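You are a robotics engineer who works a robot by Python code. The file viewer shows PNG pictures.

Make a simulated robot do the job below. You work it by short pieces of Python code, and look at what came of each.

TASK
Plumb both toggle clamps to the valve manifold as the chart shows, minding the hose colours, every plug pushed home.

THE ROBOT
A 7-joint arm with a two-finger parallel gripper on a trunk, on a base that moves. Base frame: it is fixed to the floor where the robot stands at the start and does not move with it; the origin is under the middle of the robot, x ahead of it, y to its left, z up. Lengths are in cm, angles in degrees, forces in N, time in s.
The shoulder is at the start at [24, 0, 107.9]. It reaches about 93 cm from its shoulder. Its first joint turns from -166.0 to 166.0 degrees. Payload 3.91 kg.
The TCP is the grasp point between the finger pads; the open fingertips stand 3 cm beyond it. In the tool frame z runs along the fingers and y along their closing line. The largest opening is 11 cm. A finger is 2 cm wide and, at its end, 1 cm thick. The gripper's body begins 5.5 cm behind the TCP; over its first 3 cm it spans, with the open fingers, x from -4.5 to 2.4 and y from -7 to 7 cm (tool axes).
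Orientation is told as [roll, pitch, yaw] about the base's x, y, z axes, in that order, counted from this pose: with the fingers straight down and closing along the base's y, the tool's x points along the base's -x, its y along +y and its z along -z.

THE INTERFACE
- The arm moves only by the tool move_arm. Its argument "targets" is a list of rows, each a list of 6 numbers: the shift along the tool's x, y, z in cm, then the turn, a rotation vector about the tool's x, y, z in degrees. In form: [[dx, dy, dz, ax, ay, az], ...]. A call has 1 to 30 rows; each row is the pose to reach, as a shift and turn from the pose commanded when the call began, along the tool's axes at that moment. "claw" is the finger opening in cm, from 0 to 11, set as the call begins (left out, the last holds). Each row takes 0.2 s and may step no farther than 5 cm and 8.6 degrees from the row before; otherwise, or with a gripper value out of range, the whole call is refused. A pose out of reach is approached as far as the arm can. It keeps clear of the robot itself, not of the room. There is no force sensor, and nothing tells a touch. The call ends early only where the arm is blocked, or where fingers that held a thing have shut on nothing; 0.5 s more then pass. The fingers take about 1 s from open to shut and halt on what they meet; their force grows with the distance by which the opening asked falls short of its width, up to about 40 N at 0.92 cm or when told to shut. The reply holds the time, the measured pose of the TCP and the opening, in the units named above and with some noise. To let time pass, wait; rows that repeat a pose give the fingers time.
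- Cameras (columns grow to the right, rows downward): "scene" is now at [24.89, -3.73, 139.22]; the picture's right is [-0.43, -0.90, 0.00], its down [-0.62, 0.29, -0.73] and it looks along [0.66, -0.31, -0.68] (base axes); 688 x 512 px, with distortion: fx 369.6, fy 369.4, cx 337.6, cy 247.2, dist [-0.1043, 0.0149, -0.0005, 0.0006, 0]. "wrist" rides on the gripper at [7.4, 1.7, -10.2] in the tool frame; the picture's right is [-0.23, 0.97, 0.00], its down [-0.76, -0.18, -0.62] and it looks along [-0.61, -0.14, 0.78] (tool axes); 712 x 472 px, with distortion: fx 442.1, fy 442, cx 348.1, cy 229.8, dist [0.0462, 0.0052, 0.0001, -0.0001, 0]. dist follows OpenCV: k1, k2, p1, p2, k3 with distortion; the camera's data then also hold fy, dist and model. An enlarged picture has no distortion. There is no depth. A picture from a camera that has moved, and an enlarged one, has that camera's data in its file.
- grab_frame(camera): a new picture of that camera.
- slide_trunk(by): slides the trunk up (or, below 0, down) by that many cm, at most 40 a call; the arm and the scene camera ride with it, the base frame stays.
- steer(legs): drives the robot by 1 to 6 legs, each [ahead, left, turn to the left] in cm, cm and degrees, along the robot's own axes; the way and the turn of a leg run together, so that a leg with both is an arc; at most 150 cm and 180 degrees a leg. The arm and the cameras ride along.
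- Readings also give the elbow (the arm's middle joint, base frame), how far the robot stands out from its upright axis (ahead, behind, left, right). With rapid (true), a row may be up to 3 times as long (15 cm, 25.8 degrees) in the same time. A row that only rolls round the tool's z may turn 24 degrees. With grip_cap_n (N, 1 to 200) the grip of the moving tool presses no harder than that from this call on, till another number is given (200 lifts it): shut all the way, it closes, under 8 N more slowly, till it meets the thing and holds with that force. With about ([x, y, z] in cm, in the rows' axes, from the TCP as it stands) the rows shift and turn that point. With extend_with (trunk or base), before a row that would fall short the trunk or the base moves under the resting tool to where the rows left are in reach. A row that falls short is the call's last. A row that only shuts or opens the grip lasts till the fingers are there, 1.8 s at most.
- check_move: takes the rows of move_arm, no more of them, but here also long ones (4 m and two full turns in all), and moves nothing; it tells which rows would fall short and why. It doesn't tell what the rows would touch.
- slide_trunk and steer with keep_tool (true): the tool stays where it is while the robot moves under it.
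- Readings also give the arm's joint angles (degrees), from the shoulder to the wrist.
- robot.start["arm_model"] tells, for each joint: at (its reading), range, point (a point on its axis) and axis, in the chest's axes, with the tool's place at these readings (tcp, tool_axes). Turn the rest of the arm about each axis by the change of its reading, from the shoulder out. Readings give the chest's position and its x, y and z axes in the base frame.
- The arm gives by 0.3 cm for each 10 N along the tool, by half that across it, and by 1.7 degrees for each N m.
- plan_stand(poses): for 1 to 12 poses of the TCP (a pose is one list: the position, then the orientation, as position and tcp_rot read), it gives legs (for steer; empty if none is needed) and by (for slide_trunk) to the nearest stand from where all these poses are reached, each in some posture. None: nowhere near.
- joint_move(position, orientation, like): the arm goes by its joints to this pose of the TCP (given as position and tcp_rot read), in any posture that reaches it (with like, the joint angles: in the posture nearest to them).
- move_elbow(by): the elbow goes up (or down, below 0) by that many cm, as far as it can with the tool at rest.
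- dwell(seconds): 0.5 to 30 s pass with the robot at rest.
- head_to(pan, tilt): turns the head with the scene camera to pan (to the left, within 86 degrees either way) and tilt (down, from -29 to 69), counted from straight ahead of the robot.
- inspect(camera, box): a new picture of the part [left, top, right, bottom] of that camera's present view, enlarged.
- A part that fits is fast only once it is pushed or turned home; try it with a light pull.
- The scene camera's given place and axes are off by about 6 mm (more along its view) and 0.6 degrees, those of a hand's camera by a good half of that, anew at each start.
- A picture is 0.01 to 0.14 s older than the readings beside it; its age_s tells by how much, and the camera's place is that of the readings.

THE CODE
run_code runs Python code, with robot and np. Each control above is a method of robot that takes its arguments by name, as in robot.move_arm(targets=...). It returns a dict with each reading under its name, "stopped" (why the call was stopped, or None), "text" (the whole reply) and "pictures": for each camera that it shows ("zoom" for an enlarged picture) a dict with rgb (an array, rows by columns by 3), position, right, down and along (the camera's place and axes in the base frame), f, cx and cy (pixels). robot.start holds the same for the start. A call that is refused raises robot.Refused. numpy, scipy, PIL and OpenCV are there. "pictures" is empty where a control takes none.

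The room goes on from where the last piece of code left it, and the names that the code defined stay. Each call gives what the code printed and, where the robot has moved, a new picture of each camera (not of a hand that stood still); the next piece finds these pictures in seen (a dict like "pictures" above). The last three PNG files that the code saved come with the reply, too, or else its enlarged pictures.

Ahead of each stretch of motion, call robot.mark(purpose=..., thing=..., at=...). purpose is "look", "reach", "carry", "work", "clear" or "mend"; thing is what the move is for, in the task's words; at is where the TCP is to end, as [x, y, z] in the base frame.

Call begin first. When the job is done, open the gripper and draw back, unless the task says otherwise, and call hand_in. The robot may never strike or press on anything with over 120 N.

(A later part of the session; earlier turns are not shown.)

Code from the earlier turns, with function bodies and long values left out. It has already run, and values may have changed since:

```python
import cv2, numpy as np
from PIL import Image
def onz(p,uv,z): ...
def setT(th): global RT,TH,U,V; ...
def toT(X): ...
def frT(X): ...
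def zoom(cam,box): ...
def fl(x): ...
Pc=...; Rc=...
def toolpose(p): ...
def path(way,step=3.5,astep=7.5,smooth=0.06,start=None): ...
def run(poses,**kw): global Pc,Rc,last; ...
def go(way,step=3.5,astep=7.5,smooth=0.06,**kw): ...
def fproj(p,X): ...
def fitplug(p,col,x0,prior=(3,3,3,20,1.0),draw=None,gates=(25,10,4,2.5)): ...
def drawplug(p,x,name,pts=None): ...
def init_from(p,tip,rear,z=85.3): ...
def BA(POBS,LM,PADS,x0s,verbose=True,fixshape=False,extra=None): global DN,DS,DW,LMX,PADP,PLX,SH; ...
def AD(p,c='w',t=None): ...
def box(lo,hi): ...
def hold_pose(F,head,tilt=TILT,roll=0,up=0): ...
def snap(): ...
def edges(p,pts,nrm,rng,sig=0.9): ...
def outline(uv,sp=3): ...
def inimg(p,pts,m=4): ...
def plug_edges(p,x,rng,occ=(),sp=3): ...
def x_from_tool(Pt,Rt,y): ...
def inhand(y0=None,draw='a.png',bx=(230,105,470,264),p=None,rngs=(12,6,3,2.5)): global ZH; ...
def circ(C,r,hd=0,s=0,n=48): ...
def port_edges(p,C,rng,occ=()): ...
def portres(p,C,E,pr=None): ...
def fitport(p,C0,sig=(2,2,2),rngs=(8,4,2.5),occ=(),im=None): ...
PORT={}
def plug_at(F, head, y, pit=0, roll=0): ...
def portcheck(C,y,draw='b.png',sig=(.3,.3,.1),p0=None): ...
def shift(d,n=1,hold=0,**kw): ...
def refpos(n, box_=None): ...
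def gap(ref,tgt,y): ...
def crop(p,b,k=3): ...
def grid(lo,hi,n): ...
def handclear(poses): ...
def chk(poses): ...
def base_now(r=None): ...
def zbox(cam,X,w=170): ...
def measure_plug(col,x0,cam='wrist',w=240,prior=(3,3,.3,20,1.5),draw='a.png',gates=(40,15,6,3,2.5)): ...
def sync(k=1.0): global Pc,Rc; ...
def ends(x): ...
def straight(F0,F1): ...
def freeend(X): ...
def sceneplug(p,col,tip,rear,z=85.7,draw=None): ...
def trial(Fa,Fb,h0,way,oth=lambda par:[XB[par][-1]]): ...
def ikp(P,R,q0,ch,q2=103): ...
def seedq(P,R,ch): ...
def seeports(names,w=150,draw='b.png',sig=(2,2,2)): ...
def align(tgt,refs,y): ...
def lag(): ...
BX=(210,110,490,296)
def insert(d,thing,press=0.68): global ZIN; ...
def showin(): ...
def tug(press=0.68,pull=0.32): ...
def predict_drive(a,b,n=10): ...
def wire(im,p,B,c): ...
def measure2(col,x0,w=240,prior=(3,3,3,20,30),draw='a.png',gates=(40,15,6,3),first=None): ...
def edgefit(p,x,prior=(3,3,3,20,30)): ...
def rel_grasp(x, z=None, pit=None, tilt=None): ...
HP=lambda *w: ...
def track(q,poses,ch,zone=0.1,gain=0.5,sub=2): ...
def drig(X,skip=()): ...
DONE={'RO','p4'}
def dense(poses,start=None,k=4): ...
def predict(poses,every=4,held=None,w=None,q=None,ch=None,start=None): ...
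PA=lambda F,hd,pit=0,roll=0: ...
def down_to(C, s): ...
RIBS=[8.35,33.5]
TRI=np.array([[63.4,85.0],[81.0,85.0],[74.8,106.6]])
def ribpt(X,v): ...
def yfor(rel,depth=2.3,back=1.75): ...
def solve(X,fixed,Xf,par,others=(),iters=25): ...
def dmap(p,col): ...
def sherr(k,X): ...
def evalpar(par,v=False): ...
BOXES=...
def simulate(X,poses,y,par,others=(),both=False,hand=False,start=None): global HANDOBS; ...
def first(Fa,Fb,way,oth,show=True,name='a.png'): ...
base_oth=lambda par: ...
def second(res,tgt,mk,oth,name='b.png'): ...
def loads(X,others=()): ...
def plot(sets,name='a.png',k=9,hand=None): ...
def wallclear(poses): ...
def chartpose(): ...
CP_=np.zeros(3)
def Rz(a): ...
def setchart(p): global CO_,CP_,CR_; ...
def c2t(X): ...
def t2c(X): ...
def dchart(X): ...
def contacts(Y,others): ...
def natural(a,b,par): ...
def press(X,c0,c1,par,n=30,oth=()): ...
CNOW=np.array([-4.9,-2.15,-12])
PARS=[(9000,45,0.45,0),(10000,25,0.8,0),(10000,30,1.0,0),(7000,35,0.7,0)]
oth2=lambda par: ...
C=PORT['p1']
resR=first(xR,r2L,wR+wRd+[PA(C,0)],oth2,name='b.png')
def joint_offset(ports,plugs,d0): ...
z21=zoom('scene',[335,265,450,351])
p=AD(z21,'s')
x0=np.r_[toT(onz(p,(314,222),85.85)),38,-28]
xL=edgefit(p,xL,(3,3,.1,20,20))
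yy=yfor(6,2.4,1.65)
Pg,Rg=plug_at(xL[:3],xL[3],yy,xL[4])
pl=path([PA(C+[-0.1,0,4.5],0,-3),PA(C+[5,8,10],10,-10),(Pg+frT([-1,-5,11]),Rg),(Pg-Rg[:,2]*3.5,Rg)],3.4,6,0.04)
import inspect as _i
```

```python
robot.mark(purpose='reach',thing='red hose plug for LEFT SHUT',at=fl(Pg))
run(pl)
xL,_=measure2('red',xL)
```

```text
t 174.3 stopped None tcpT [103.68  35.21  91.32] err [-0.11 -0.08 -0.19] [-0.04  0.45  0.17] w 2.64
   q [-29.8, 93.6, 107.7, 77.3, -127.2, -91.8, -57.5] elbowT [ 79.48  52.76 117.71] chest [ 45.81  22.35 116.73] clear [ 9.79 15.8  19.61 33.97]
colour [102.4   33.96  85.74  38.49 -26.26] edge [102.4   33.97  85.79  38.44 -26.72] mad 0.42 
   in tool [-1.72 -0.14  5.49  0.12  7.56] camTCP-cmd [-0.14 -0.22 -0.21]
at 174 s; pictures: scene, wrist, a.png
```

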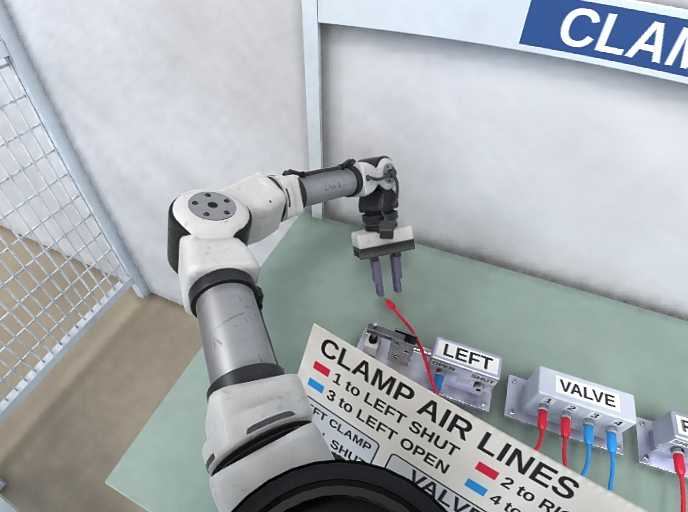

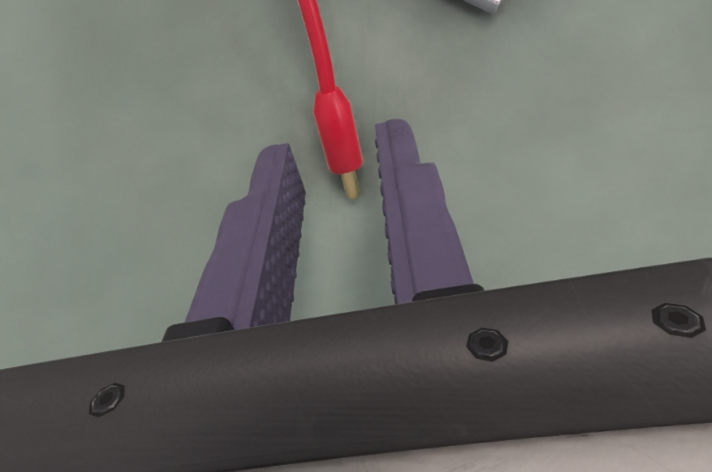

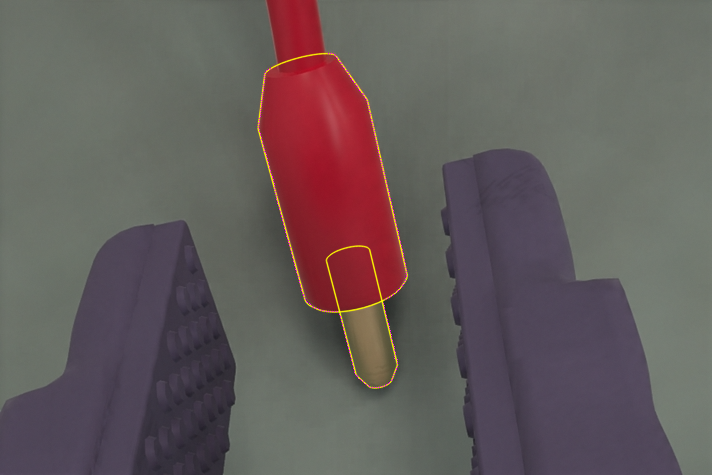

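```python
Pt,_=toolpose(snap()); P,R=plug_at(xL[:3],xL[3],yy,xL[4]+0.7)
print(yy,toT(P),[toT(P+R@np.array([s,0,3])) for s in (-1,1)],toT(Pc-Pt))
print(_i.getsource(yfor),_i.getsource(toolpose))
```

```text
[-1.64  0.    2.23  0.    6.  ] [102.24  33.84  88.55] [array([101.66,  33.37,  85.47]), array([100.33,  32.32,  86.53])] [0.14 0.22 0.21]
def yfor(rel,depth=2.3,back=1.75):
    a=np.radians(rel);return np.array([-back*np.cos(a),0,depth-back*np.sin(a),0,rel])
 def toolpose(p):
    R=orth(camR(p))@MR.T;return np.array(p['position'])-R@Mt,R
at 174 s; pictures: none, as the robot has not moved
```

```python
go([(P+Pc-Pt,R)],step=1.8)
xL,yL=measure2('red',xL)
```

```text
t 175.3 stopped None tcpT [102.29  34.04  88.65] err [-0.09 -0.02 -0.11] [0.03 0.51 0.35] w 2.64
   q [-31.2, 92.6, 109.8, 82.6, -124.6, -86.1, -60.1] elbowT [ 78.78  53.07 117.55] chest [ 45.79  22.39 117.04] clear [10.22 15.99 18.69 32.93]
colour [102.48  34.09  85.73  38.7  -25.49] edge [102.47  34.1   85.86  38.42 -26.85] mad 0.34 
   in tool [-1.68 -0.11  2.22 -0.43  5.56] camTCP-cmd [-0.14 -0.03 -0.13]
at 175 s; pictures: scene, wrist, a.png
```

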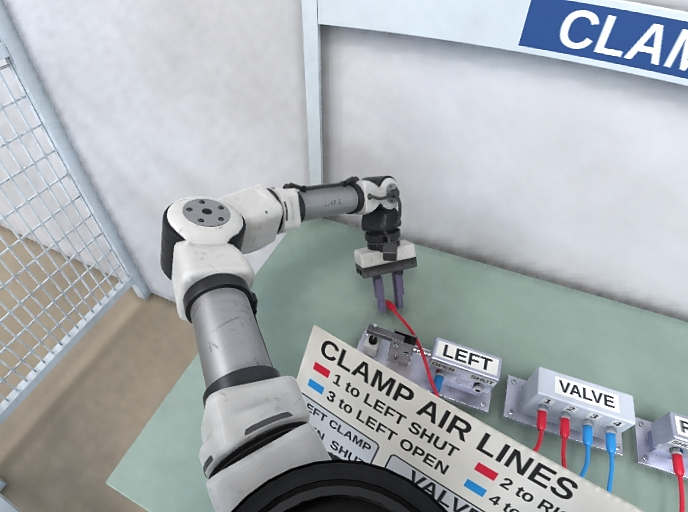

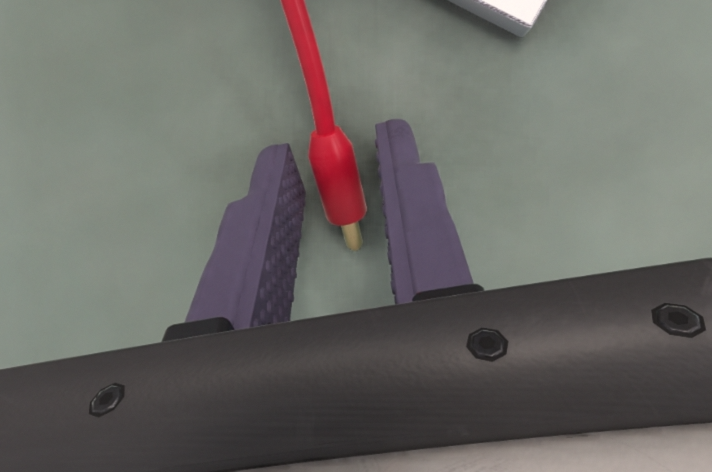

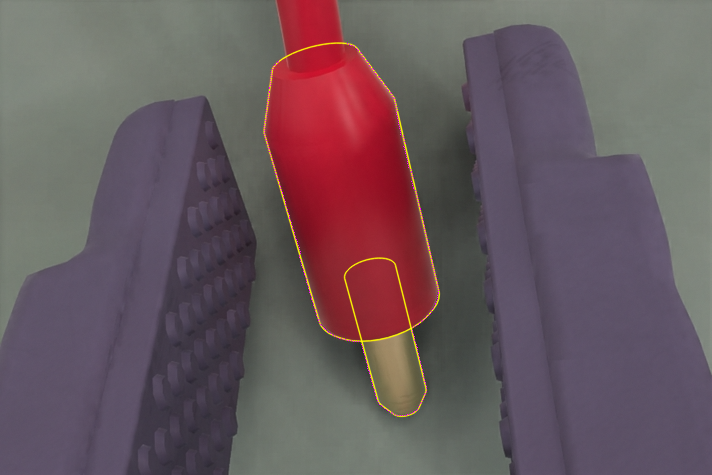

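```python
Y0=np.array([yL[0]-0.02,0,yL[2]+0.03,0,yL[4]+0.7]);H=Y0.copy()
run([(Pc,Rc)],claw=0)
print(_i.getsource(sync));sync()
y=inhand(bx=BX);print(H)
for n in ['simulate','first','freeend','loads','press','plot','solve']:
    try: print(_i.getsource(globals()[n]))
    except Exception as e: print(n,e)
print(PARS)
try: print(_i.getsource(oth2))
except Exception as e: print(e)
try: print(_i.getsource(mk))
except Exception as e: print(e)
```

```text
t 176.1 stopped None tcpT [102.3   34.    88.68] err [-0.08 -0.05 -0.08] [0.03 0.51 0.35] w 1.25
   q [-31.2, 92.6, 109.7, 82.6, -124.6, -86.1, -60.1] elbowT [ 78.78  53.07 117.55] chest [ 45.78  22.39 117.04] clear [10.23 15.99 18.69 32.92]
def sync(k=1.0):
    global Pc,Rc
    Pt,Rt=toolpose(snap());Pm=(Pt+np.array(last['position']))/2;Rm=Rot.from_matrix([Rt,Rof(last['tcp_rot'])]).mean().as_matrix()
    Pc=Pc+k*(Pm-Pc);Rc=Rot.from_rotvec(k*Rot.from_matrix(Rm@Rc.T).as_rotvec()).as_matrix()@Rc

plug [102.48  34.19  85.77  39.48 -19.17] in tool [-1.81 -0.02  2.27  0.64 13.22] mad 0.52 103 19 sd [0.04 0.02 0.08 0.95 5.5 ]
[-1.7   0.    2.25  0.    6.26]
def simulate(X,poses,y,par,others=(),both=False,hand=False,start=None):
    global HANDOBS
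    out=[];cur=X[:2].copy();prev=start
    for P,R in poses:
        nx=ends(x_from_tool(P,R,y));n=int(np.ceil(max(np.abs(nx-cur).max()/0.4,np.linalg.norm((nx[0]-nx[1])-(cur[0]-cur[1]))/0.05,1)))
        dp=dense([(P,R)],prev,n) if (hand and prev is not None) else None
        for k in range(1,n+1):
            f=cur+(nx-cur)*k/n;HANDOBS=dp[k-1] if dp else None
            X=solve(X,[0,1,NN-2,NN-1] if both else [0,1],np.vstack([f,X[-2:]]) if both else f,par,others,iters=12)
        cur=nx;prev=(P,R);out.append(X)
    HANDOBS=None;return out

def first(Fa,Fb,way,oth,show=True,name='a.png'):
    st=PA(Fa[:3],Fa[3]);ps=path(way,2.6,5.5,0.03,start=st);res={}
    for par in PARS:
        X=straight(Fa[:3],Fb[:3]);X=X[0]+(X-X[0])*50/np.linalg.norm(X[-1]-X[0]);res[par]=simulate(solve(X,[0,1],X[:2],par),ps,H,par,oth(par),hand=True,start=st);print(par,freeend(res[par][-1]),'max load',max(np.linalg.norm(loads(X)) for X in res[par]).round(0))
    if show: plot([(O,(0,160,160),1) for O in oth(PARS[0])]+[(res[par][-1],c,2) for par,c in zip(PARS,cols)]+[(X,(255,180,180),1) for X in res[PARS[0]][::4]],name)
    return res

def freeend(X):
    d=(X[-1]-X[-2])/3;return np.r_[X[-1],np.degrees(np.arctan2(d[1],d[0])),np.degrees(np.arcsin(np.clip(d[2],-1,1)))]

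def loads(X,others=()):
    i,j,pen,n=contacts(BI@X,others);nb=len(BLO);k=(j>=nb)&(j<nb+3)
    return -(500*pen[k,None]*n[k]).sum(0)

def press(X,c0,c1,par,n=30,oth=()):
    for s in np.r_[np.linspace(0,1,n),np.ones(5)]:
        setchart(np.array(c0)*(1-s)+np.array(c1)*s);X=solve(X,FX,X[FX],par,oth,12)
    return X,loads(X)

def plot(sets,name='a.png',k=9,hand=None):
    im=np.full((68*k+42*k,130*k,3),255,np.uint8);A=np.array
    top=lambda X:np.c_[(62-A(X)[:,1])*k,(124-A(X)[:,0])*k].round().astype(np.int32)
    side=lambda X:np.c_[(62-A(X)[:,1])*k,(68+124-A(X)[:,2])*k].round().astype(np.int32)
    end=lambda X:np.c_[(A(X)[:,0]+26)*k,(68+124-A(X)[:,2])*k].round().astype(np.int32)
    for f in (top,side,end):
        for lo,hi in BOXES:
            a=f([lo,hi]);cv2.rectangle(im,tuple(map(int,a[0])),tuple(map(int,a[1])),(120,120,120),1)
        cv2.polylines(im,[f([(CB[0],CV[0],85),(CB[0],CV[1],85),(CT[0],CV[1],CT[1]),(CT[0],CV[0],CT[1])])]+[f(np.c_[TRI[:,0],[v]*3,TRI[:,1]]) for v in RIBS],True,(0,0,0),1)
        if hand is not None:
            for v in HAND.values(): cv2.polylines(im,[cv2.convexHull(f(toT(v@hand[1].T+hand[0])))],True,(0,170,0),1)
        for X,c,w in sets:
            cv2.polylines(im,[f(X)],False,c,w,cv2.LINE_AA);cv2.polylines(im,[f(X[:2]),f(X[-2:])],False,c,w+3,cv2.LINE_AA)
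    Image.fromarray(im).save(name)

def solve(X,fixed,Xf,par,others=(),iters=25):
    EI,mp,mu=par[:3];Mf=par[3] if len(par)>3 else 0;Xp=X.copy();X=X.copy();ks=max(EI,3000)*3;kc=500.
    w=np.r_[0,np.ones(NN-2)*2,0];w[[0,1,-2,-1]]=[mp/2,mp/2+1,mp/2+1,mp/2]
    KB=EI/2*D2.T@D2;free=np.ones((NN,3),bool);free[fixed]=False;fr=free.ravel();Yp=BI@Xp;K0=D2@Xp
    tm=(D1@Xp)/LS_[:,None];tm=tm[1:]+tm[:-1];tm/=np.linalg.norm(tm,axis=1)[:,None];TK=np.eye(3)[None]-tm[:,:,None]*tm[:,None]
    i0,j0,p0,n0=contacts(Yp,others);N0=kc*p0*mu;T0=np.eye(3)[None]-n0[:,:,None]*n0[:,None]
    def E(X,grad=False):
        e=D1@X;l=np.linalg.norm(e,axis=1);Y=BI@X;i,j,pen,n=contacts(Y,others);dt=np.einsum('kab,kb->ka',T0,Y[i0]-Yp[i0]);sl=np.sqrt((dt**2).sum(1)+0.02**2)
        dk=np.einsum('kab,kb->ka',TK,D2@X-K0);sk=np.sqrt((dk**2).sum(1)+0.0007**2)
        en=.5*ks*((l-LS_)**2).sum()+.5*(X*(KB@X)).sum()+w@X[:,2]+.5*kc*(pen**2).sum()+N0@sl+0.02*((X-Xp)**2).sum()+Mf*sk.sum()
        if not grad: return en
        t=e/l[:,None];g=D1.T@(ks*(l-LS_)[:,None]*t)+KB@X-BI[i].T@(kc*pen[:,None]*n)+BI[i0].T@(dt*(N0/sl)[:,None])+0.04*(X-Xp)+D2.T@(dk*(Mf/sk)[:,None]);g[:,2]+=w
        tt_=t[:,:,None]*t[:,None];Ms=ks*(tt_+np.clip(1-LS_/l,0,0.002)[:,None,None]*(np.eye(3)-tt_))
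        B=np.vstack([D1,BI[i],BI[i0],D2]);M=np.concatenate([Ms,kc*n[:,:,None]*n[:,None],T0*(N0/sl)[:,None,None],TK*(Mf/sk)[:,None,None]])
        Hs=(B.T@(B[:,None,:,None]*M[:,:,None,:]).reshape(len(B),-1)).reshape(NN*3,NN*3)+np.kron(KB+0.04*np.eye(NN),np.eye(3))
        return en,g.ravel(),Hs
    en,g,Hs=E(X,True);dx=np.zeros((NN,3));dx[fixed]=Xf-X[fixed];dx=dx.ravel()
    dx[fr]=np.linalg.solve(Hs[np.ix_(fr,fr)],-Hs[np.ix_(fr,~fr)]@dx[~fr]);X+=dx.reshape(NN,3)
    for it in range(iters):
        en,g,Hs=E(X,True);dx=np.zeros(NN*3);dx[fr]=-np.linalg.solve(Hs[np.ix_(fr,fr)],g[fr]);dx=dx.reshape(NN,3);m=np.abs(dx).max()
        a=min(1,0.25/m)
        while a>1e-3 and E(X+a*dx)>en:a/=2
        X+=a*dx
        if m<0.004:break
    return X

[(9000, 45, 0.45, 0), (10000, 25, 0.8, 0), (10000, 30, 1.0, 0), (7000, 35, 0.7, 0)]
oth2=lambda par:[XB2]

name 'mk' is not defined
at 176 s; pictures: scene, wrist, a.png
```

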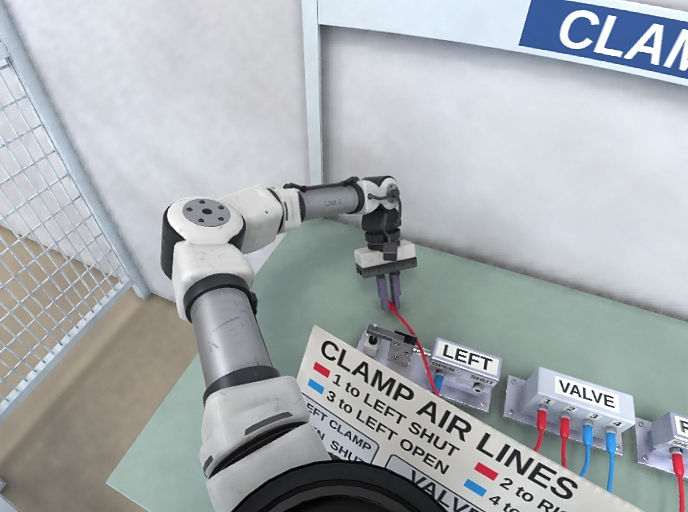

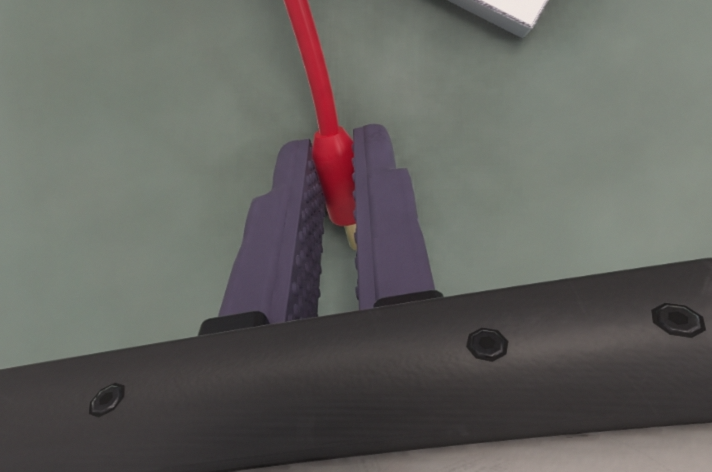

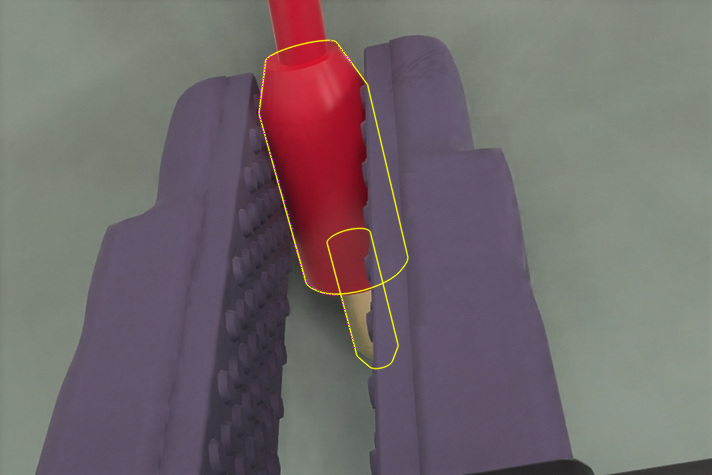

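```python
import time
setchart(CNOW)
for par in PARS: print(par,freeend(resR[par][-1]))
print(BOXES)
def mkA(fe):
    return [PA([101.5,33,92],36,-20),PA([99.5,30,97.5],28,-10),PA([95,22,97.5],12,-3),PA([88,16,97],0,0),PA([85.6,14.9,95],0,0),PA([85.55,14.9,90.46],0,0)]
t=time.time();oA=second(resR,'LS',mkA,oth2);print(time.time()-t)
```

```text
(9000, 45, 0.45, 0) [102.86  41.14  85.71  54.62 -24.23]
(10000, 25, 0.8, 0) [104.02  36.69  87.1   37.61 -28.  ]
(10000, 30, 1.0, 0) [101.95  40.53  87.28  47.82 -28.55]
(7000, 35, 0.7, 0) [103.11  42.42  85.63  56.55 -19.67]
[((52.6, -66, 80), (124, 66, 85)), ((88.6, -8.45, 84), (93.3, 6.55, 93.8)), ((86.9, -10.9, 84), (95.1, 9.05, 85.8)), ((88.6, -25.1, 84), (92.8, -14.9, 92.8)), ((88.6, 13.0, 84), (92.8, 23.200000000000003, 92.8)), ((86.7, -38.5, 84), (94.8, -13.4, 85.8)), ((86.7, 11.5, 84), (94.8, 36.6, 85.8)), ((89.5, -32.5, 84), (92, -28.5, 93.5)), ((89.5, 26.6, 84), (92, 30.6, 93.5)), ((90, -36.8, 84), (91.4, -30, 93.2)), ((90, 28.1, 84), (91.4, 34.9, 93.2)), ((90.3, -29, 90), (91.1, -25, 90.9)), ((90.3, 23.1, 90), (91.1, 27.1, 90.9)), ((89.3, -37.3, 84), (92.1, -34.5, 89)), ((89.3, 32.6, 84), (92.1, 35.4, 89))]
(9000, 45, 0.45, 0) apex [66.75 11.9  94.99] free [66.79 11.89 95.  ] max load 115.0 end [-43.21 -67.09  -8.13]
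(10000, 25, 0.8, 0) apex [66.23 12.12 90.71] free [66.28 12.2  90.9 ] max load 126.0 end [-35.63 -85.33  -4.91]
(10000, 30, 1.0, 0) apex [66.35 11.88 89.8 ] free [66.31 11.95 90.19] max load 98.0 end [-25.84 -87.06  -2.06]
(7000, 35, 0.7, 0) apex [66.38 12.03 89.97] free [66.32 12.1  90.39] max load 70.0 end [-20.39 -59.    -2.2 ]
4.420348167419434
at 176 s; pictures: b.png
```

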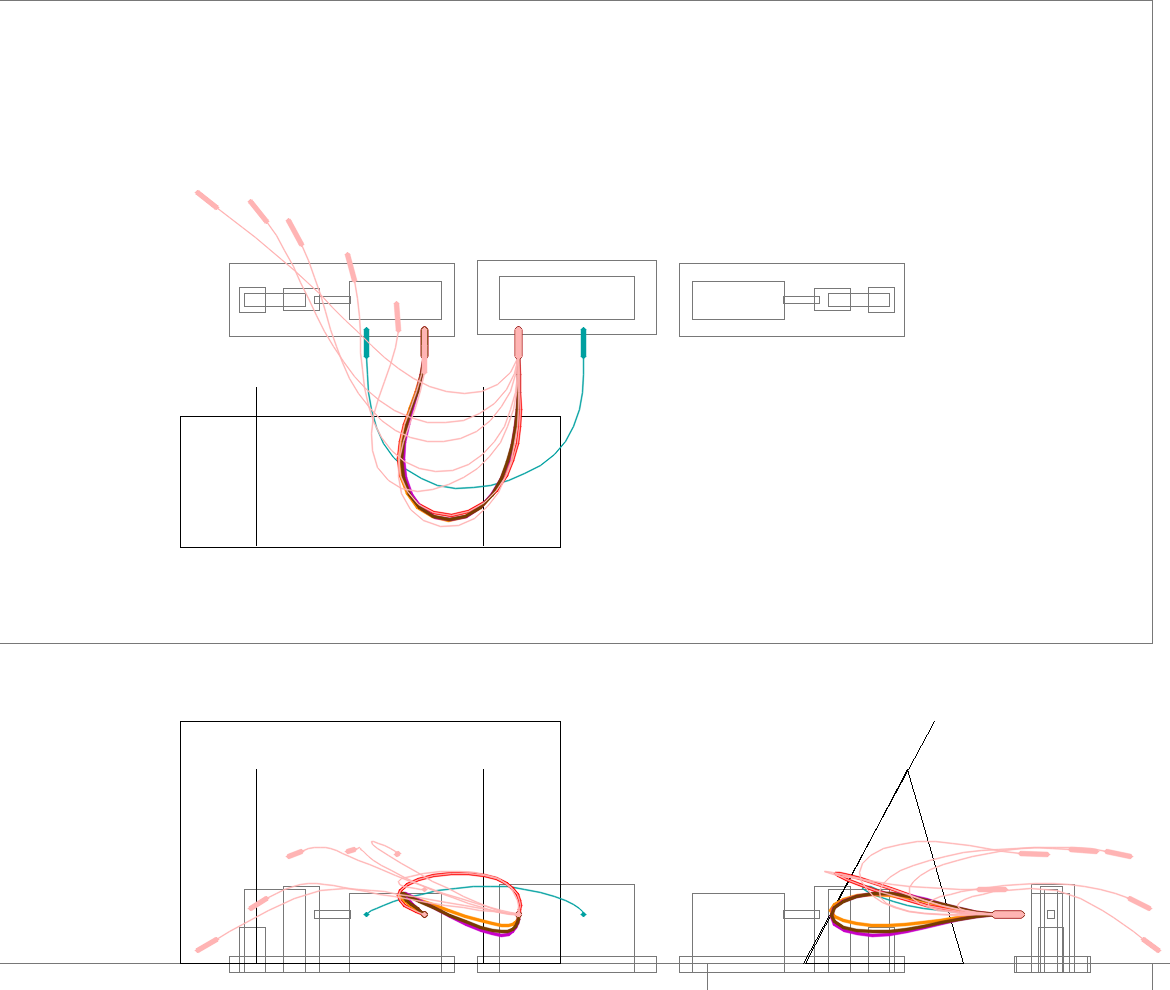

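```python
def mkB(fe):
    return [PA([101.5,33,92],36,-20),PA([99.5,29.5,97],26,-10),PA([95,21,97],6,-3),PA([88,16.5,96.5],-4,0),PA([85.6,15.2,94.5],-2,0),PA([85.55,14.9,90.46],0,0)]
def mkC(fe):
    return [PA([101.5,33,92],36,-20),PA([99.5,29.5,97],26,-12),PA([95,21,97],10,-8),PA([88,16.5,96.5],0,-6),PA([85.6,15.2,94.5],0,-3),PA([85.55,14.9,90.46],0,0)]
for mk in (mkA,mkB,mkC):
    o=second(resR,'LS',mk,oth2)
    print([int(np.linalg.norm(loads(X))) for X in o[PARS[1]]])
    pl=path(mk(None),2.0,5,0.04);predict(pl,held=H)
```

```text
(9000, 45, 0.45, 0) apex [66.75 11.9  94.99] free [66.79 11.89 95.  ] max load 115.0 end [-43.21 -67.09  -8.13]
(10000, 25, 0.8, 0) apex [66.23 12.12 90.71] free [66.28 12.2  90.9 ] max load 126.0 end [-35.63 -85.33  -4.91]
(10000, 30, 1.0, 0) apex [66.35 11.88 89.8 ] free [66.31 11.95 90.19] max load 98.0 end [-25.84 -87.06  -2.06]
(7000, 35, 0.7, 0) apex [66.38 12.03 89.97] free [66.32 12.1  90.39] max load 70.0 end [-20.39 -59.    -2.2 ]
[0, 0, 0, 0, 0, 0, 0, 0, 0, 0, 0, 0, 0, 92, 126, 113, 90, 92]
3 [100.9  32.4  95. ] [ -34.  101.  105.   94. -124.  -84.  -65.] elbow [ 77.  54. 123.] [13.2 18.  18.8 28.9]
7 [ 97.7  28.1 100. ] [ -36.  108.   99.  109. -119.  -81.  -69.] elbow [ 76.  54. 128.] [15.6 19.1 18.7 25. ]
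11 [ 93.4  21.7 100. ] [ -32.  108.   96.  120. -112.  -79.  -73.] elbow [ 78.  52. 128.] [14.9 17.4 16.9 21.4]
15 [87.6 16.9 99.4] [ -28.  108.   94.  131. -108.  -77.  -79.] elbow [ 79.  51. 128.] [14.1 16.1 15.7 16.2]
19 [84.1 14.9 93.8] [-23. 105. 102. 136. -99. -71. -86.] elbow [ 82.  49. 126.] [12.  13.3 12.7 13.5]
20 [84.1 14.9 92.9] [-23. 104. 103. 136. -97. -71. -87.] elbow [ 82.  49. 125.] [11.7 12.9 12.3 13.6]
rows 21 min arm [10.6  12.86 12.35 13.42] chart {'fing': 12.4, 'body': 10.3, 'cam': 3.8, 'wrist': 8.5} rig {'fing': 2.55, 'body': 5.18, 'plug': 0.49}
(9000, 45, 0.45, 0) apex [66.75 11.9  94.98] free [66.79 11.89 95.  ] max load 106.0 end [-43.2  -67.08  -8.12]
(10000, 25, 0.8, 0) apex [66.32 12.07 90.23] free [66.3  12.13 90.56] max load 107.0 end [-30.52 -84.09  -3.55]
(10000, 30, 1.0, 0) apex [66.38 11.96 89.82] free [66.32 12.   90.25] max load 93.0 end [-26.02 -84.35  -2.27]
(7000, 35, 0.7, 0) apex [66.35 12.13 90.23] free [66.32 12.17 90.54] max load 74.0 end [-22.14 -58.15  -2.75]
[0, 0, 0, 0, 0, 0, 0, 0, 0, 0, 0, 0, 0, 67, 107, 97, 78, 89]
3 [100.8  32.2  95.1] [ -34.  101.  105.   94. -124.  -84.  -65.] elbow [ 77.  54. 123.] [13.2 18.  18.7 28.8]
7 [97.5 27.2 99.6] [ -34.  108.  100.  109. -118.  -81.  -67.] elbow [ 77.  53. 128.] [15.3 18.7 18.4 25. ]
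11 [93.1 20.7 99.4] [ -30.  108.   96.  121. -112.  -79.  -69.] elbow [ 79.  51. 128.] [14.5 17.2 16.8 21.3]
15 [86.5 16.6 98.5] [ -27.  108.   95.  133. -107.  -76.  -76.] elbow [ 80.  50. 128.] [14.  15.7 15.2 15.2]
19 [84.1 14.9 92.9] [-23. 105. 103. 136. -98. -70. -87.] elbow [ 82.  49. 125.] [11.8 13.  12.4 13.6]
rows 20 min arm [10.61 12.98 12.41 13.44] chart {'fing': 12.4, 'body': 10.6, 'cam': 4.0, 'wrist': 8.5} rig {'fing': 2.55, 'body': 5.18, 'plug': 0.48}
(9000, 45, 0.45, 0) apex [66.75 11.9  94.98] free [66.79 11.89 95.  ] max load 113.0 end [-43.2  -67.08  -8.13]
(10000, 25, 0.8, 0) apex [66.71 11.91 94.96] free [66.79 11.88 95.  ] max load 86.0 end [-48.89 -73.29  -9.35]
(10000, 30, 1.0, 0) apex [66.27 12.13 90.52] free [66.29 12.18 90.74] max load 89.0 end [-32.99 -83.83  -4.26]
(7000, 35, 0.7, 0) apex [66.33 12.12 90.29] free [66.31 12.18 90.57] max load 80.0 end [-22.56 -58.59  -2.84]
[0, 0, 0, 0, 0, 0, 0, 0, 0, 0, 0, 0, 0, 0, 31, 85, 72, 88]
3 [100.8  32.2  95.1] [ -34.  101.  105.   94. -124.  -84.  -65.] elbow [ 77.  54. 123.] [13.2 18.  18.8 28.9]
7 [97.5 27.1 99.6] [ -34.  107.  100.  107. -121.  -82.  -67.] elbow [ 77.  53. 127.] [14.9 18.7 18.6 25.6]
11 [93.2 20.6 99.5] [ -29.  108.   98.  117. -117.  -80.  -69.] elbow [ 79.  51. 128.] [14.2 17.5 17.4 22.5]
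15 [86.6 16.4 98.6] [ -26.  108.   96.  129. -112.  -77.  -76.] elbow [ 80.  50. 128.] [13.8 16.  15.8 16.5]
19 [84.1 14.9 92.9] [-22. 106. 104. 136. -98. -69. -86.] elbow [ 82.  48. 126.] [12.2 13.4 12.6 13.6]
rows 20 min arm [10.61 13.41 12.6  13.62] chart {'fing': 12.4, 'body': 11.0, 'cam': 4.6, 'wrist': 8.8} rig {'fing': 2.55, 'body': 5.18, 'plug': 0.48}
at 176 s; pictures: b.png
```

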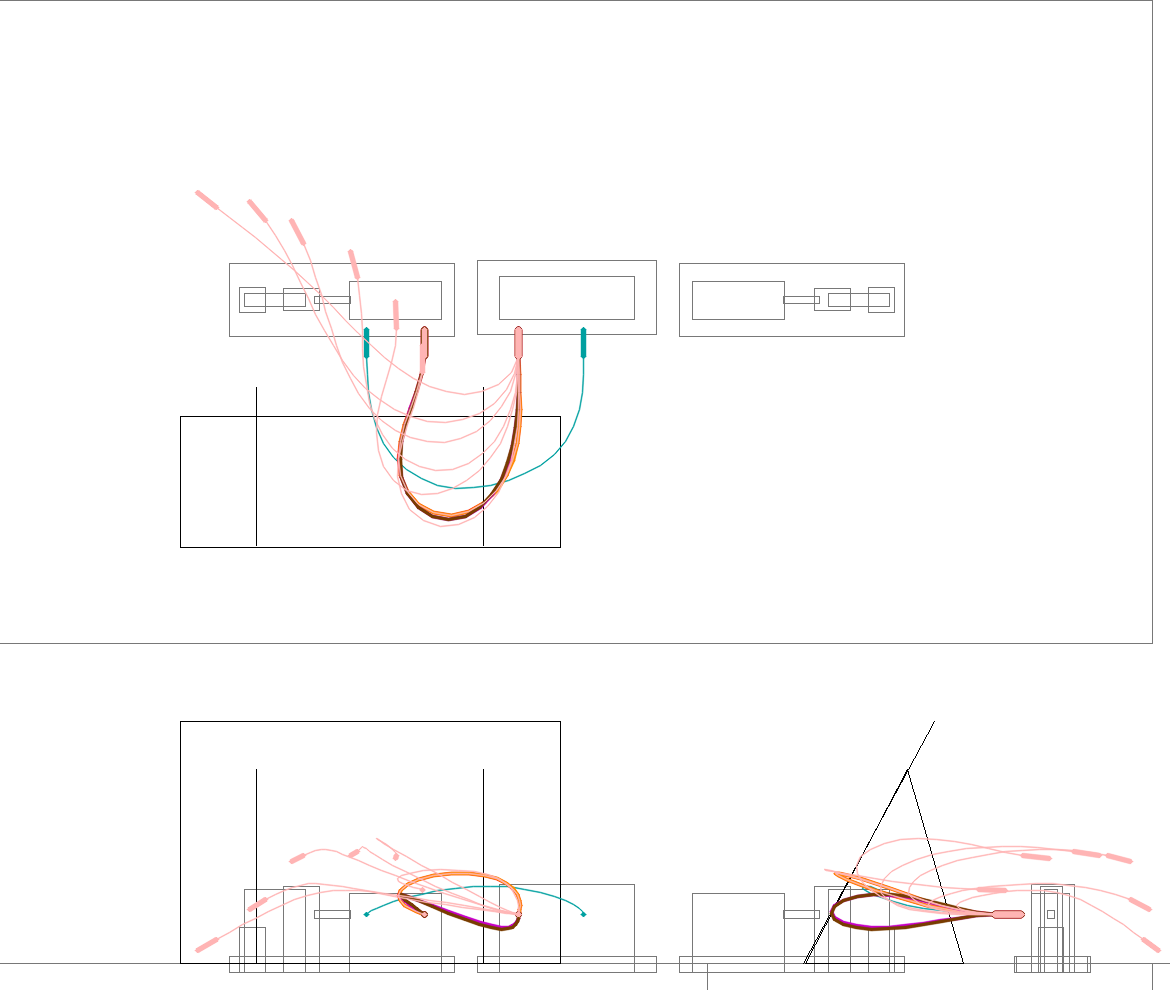

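```python
pl=path(mkC(None),2.0,5,0.04)
robot.mark(purpose='carry',thing='red hose plug to LEFT SHUT',at=fl(pl[-1][0]))
run(pl[:14]);rest=pl[14:]
p=snap();im=p['rgb'].copy();a=AD(p)
def drawchart(im,a,c=None):
    old=CP_.copy()
    if c is not None: setchart(c)
    for v in RIBS:
        X=c2t(np.c_[TRI[:,0],[v]*3,TRI[:,1]])
        for i in range(3):
            L=np.linspace(X[i],X[(i+1)%3],30);Lb=np.array([frT(x) for x in L]);ok=(Lb-np.array(a['position']))@np.array(a['along'])>3
            if ok.sum()>1: cv2.polylines(im,[np.clip(fproj(a,Lb[ok]),-3000,3000).round().astype(np.int32)],False,(255,255,0),1)
    X=c2t([(63.2,0,85.2),(82.1,0,85.2),(82.1,41.8,85.2),(63.2,41.8,85.2)])
    for i in range(4):
        L=np.linspace(X[i],X[(i+1)%4],40);Lb=np.array([frT(x) for x in L]);ok=(Lb-np.array(a['position']))@np.array(a['along'])>3
        if ok.sum()>1: cv2.polylines(im,[np.clip(fproj(a,Lb[ok]),-3000,3000).round().astype(np.int32)],False,(255,0,255),1)
    setchart(old)
drawchart(im,a);Image.fromarray(im).save('a.png')
```

```text
t 179.4 stopped None tcpT [89.71 18.46 99.18] err [-0.24  0.06 -0.12] [-0.22 -0.35 -0.04] w 1.25
   q [-28.5, 106.3, 95.2, 124.0, -113.6, -80.0, -72.6] elbowT [ 79.32  50.85 126.72] chest [ 45.77  22.36 117.04] clear [13.67 16.22 16.   19.31]
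at 180 s; pictures: scene, wrist, a.png
```

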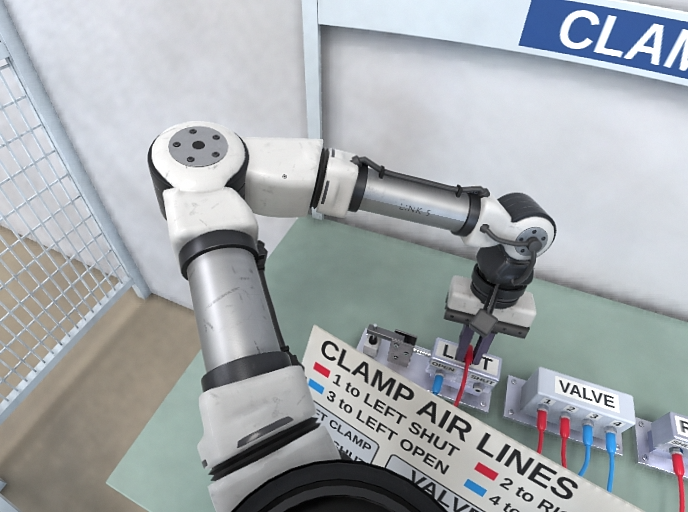

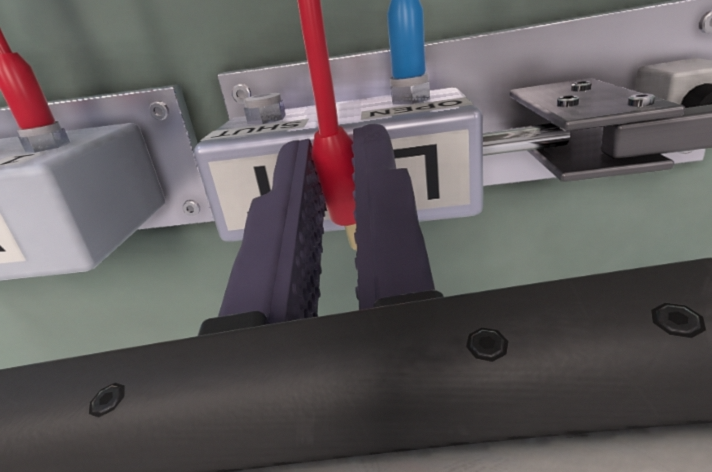

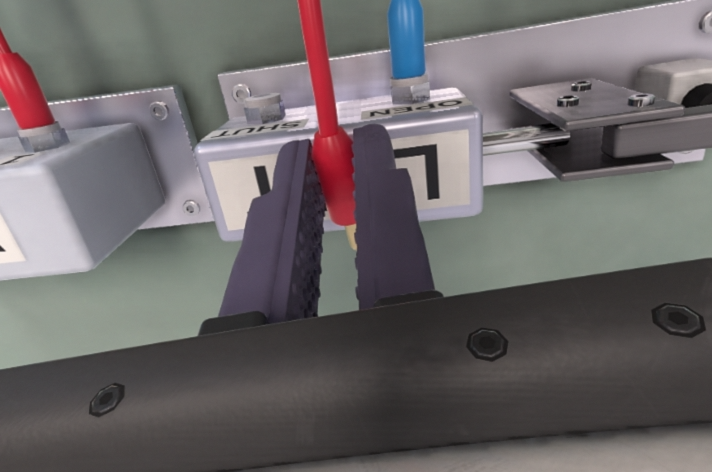

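```python
d1=joint_offset(['LS'],[('LO','blue')],np.zeros(3))
print(PORT['LS'])
```

```text
LS [ 0.12 -0.33 -0.75] 0.3000791898962092
LO [ 0.05 -0.12 -0.26] [-0.45 -3.21]
joint [ 0.03 -0.11 -0.05] 0.7092009361599594
[87.45 14.9  90.46]
at 180 s; pictures: 463_zoom.png, 465_zoom.png
```

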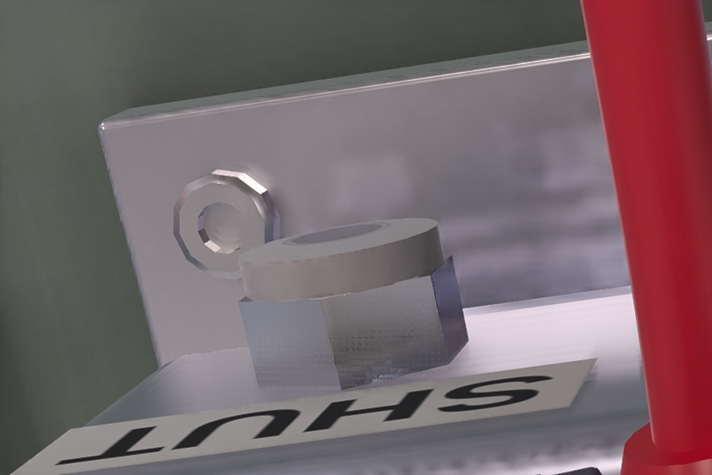

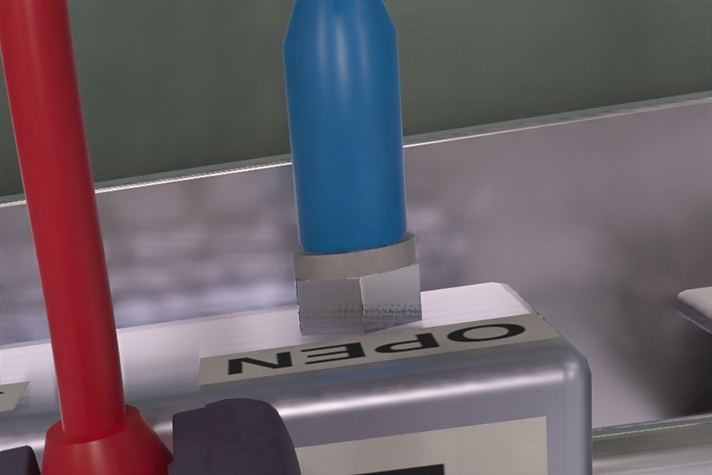

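```python
pl=path([PA([88,16.5,96.5],0,-6),PA([85.55,15.2,94.5],0,-3),PA([85.55,14.9,90.5],0,0)],1.4,4,0.05)
predict(pl,held=H)
run(pl)
y=inhand(bx=BX)
d1=joint_offset([],[('LO','blue')],np.zeros(3))
C,tip=portcheck(PORT['LS']+[d1[0],d1[1],0],H,sig=(.3,.3,.03))
```

```text
3 [85.9 16.  98.3] [ -26.  107.   95.  131. -111.  -77.  -77.] elbow [ 80.  50. 127.] [13.4 15.5 15.3 15.8]
7 [84.1 15.  93.6] [-23. 105. 102. 136. -99. -71. -86.] elbow [ 82.  49. 126.] [12.1 13.4 12.8 13.7]
8 [84.1 14.9 92.9] [-23. 105. 103. 136. -98. -70. -86.] elbow [ 82.  49. 126.] [11.9 13.1 12.5 13.6]
rows 9 min arm [11.88 13.06 12.45 13.62] chart {'fing': 12.4, 'body': 10.7, 'cam': 4.2, 'wrist': 8.8} rig {'fing': 2.56, 'body': 5.21, 'plug': 0.5}
t 181.7 stopped None tcpT [84.04 15.02 92.68] err [-0.08  0.12 -0.24] [-0.1  -0.26 -0.29] w 1.25
   q [-23.0, 104.4, 103.5, 136.5, -96.8, -70.5, -86.6] elbowT [ 81.91  48.81 125.44] chest [ 45.78  22.39 117.04] clear [11.73 12.71 12.1  13.33]
plug [85.48 15.12 90.17  0.53  2.47] in tool [-1.81 -0.    2.33  0.9   8.55] mad 0.50 104 17 sd [0.05 0.01 0.05 0.68 4.08]
LO [ 0.49  0.13 -0.32] [-2.69  5.39]
joint [ 0.19  0.02 -0.02] 0.5507320844253627
port [87.59 14.88 90.46] mad 0.34 [14, 52] tip [86.78 15.11 90.26] port-tip [ 0.82 -0.23  0.19] port-front [ 2.22 -0.24  0.2 ] camTCP-cmd [-0.18  0.23 -0.24]
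at 182 s; pictures: scene, wrist, a.png, b.png
```

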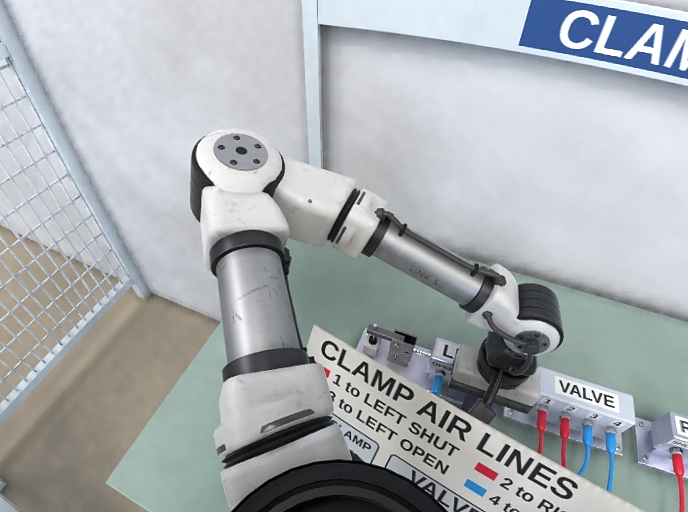

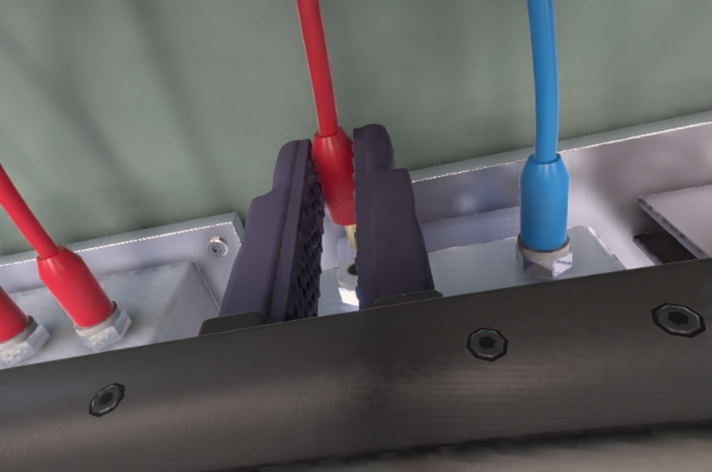

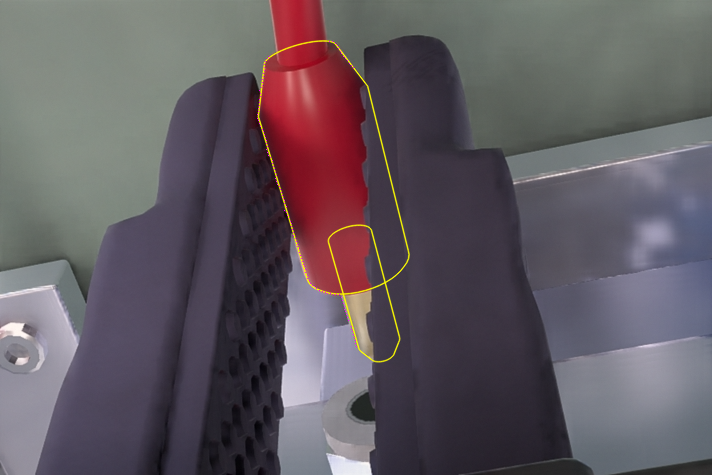

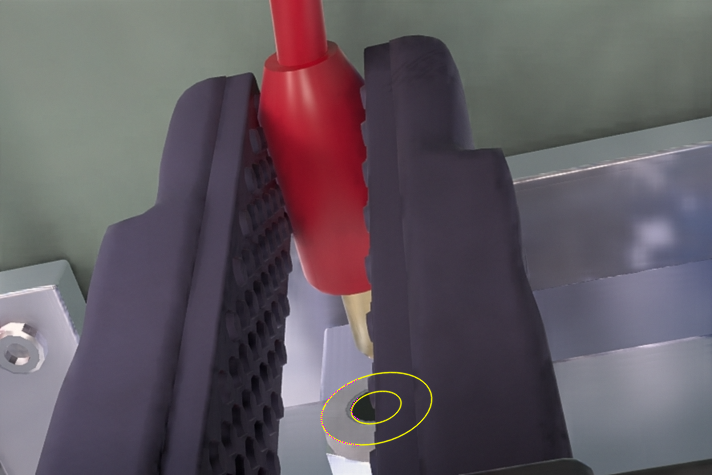

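```python
ds=[];tps=[];cs_=[]
for k in range(4):
    ds.append(joint_offset([],[('LO','blue'),('p1','red')],np.array([0.12,0,0])))
    y=inhand(bx=BX,draw=None);C,tip=portcheck(PORT['LS']+[0.13,0,0],H,sig=(.3,.3,.03),draw=None);tps.append(tip);cs_.append(C)
print(np.mean(ds,0),np.mean(tps,0),np.mean(cs_,0),PORT['LS']+np.mean(ds,0)-np.mean(tps,0),np.mean(cs_,0)-np.mean(tps,0))
```

```text
LO [ 0.53  0.14 -0.35] [-3.05  6.23]
p1 [ 0.45 -0.43 -0.43] [1.6  1.39]
joint [ 0.17  0.02 -0.  ] 1.1083701523502327
plug [85.48 15.12 90.17  0.57  2.29] in tool [-1.8   0.    2.33  0.94  8.37] mad 0.46 104 16 sd [0.06 0.01 0.05 0.67 3.99]
port [87.59 14.88 90.46] mad 0.24 [14, 52] tip [86.78 15.11 90.26] port-tip [ 0.82 -0.23  0.2 ] port-front [ 2.22 -0.24  0.2 ] camTCP-cmd [-0.18  0.23 -0.24]
LO [ 0.45  0.11 -0.26] [-2.81  5.94]
p1 [ 0.48 -0.47 -0.47] [1.79 1.39]
joint [ 0.17  0.02 -0.  ] 1.2278208483164406
plug [85.48 15.12 90.17  0.54  2.55] in tool [-1.81 -0.    2.33  0.9   8.63] mad 0.50 104 18 sd [0.05 0.01 0.05 0.68 4.12]
port [87.59 14.88 90.46] mad 0.25 [14, 52] tip [86.78 15.11 90.26] port-tip [ 0.82 -0.23  0.2 ] port-front [ 2.22 -0.24  0.2 ] camTCP-cmd [-0.18  0.23 -0.24]
LO [ 0.43  0.1  -0.25] [-2.53  5.31]
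p1 [ 0.49 -0.48 -0.48] [1.87 1.47]
joint [ 0.17  0.02 -0.  ] 1.201581257434043
plug [85.48 15.12 90.17  0.55  2.65] in tool [-1.81 -0.    2.33  0.91  8.73] mad 0.47 104 18 sd [0.05 0.01 0.05 0.68 4.05]
port [87.59 14.88 90.46] mad 0.34 [14, 52] tip [86.78 15.11 90.26] port-tip [ 0.82 -0.23  0.2 ] port-front [ 2.22 -0.24  0.2 ] camTCP-cmd [-0.18  0.23 -0.24]
LO [ 0.45  0.11 -0.26] [-2.71  5.75]
p1 [ 0.48 -0.46 -0.46] [1.87 1.51]
joint [ 0.17  0.02 -0.  ] 1.208439555608038
plug [85.48 15.12 90.17  0.59  2.58] in tool [-1.81  0.    2.33  0.96  8.66] mad 0.48 104 17 sd [0.05 0.01 0.05 0.68 4.13]
port [87.59 14.88 90.46] mad 0.34 [14, 52] tip [86.78 15.11 90.26] port-tip [ 0.82 -0.23  0.2 ] port-front [ 2.22 -0.24  0.2 ] camTCP-cmd [-0.18  0.23 -0.24]
[ 0.17  0.02 -0.  ] [86.78 15.11 90.26] [87.59 14.88 90.46] [ 0.84 -0.2   0.19] [ 0.82 -0.23  0.2 ]
at 182 s; pictures: 487_zoom.png, 489_zoom.png, 490_zoom.png
```

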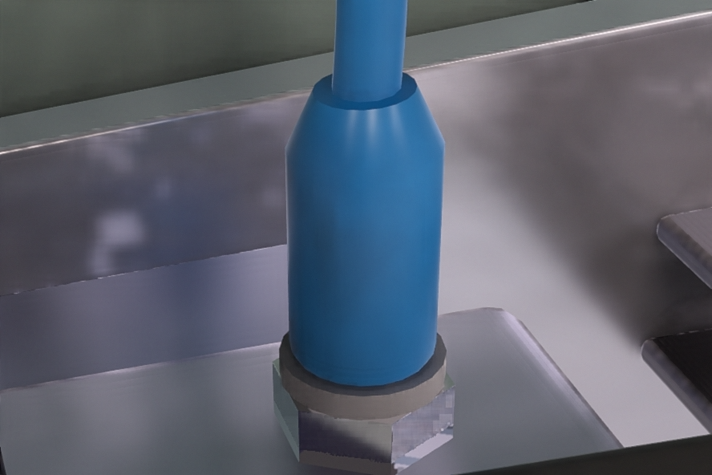

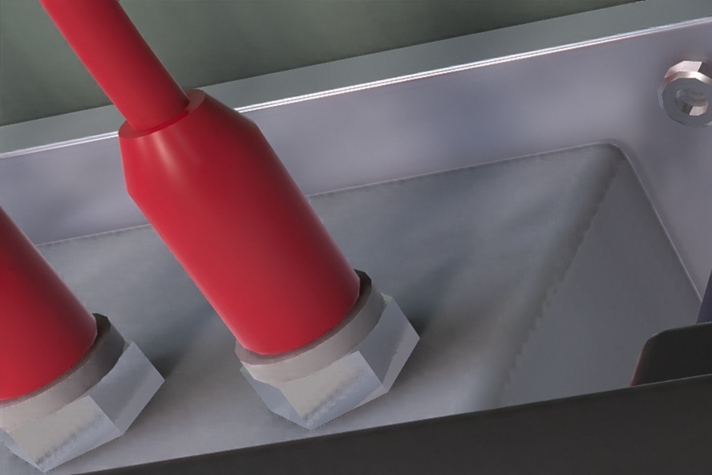

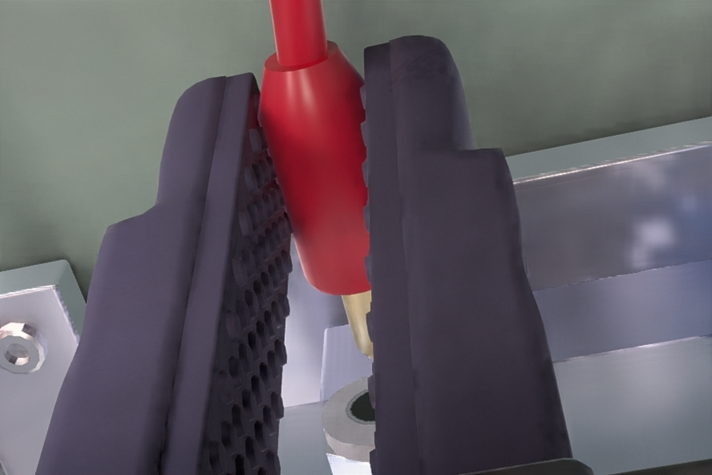

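```python
insert([0.78,-0.22,0.19],'red hose plug into LEFT SHUT')
```

```text
t 183.0 stopped None tcpT [85.2  14.86 92.89] err [-0.34  0.18 -0.22] [ 0.    0.24 -0.4 ] w 1.25
   q [-22.4, 104.1, 103.0, 134.0, -98.3, -71.4, -84.6] elbowT [ 82.31  48.5  124.76] chest [ 45.74  22.4  117.04] clear [11.56 13.14 12.87 14.68]
lag half [-0.2   0.02  0.09]
t 184.2 stopped None tcpT [86.21 14.8  92.95] err [-0.76  0.12 -0.16] [-0.2   0.84 -0.38] w 1.25
   q [-22.0, 104.3, 103.3, 131.8, -99.6, -71.5, -82.3] elbowT [ 82.37  48.47 125.03] chest [ 45.8   22.37 116.9 ] clear [11.43 13.5  13.4  15.99]
lag home [-0.63 -0.02  0.05]
at 184 s; pictures: scene, wrist, a.png
```

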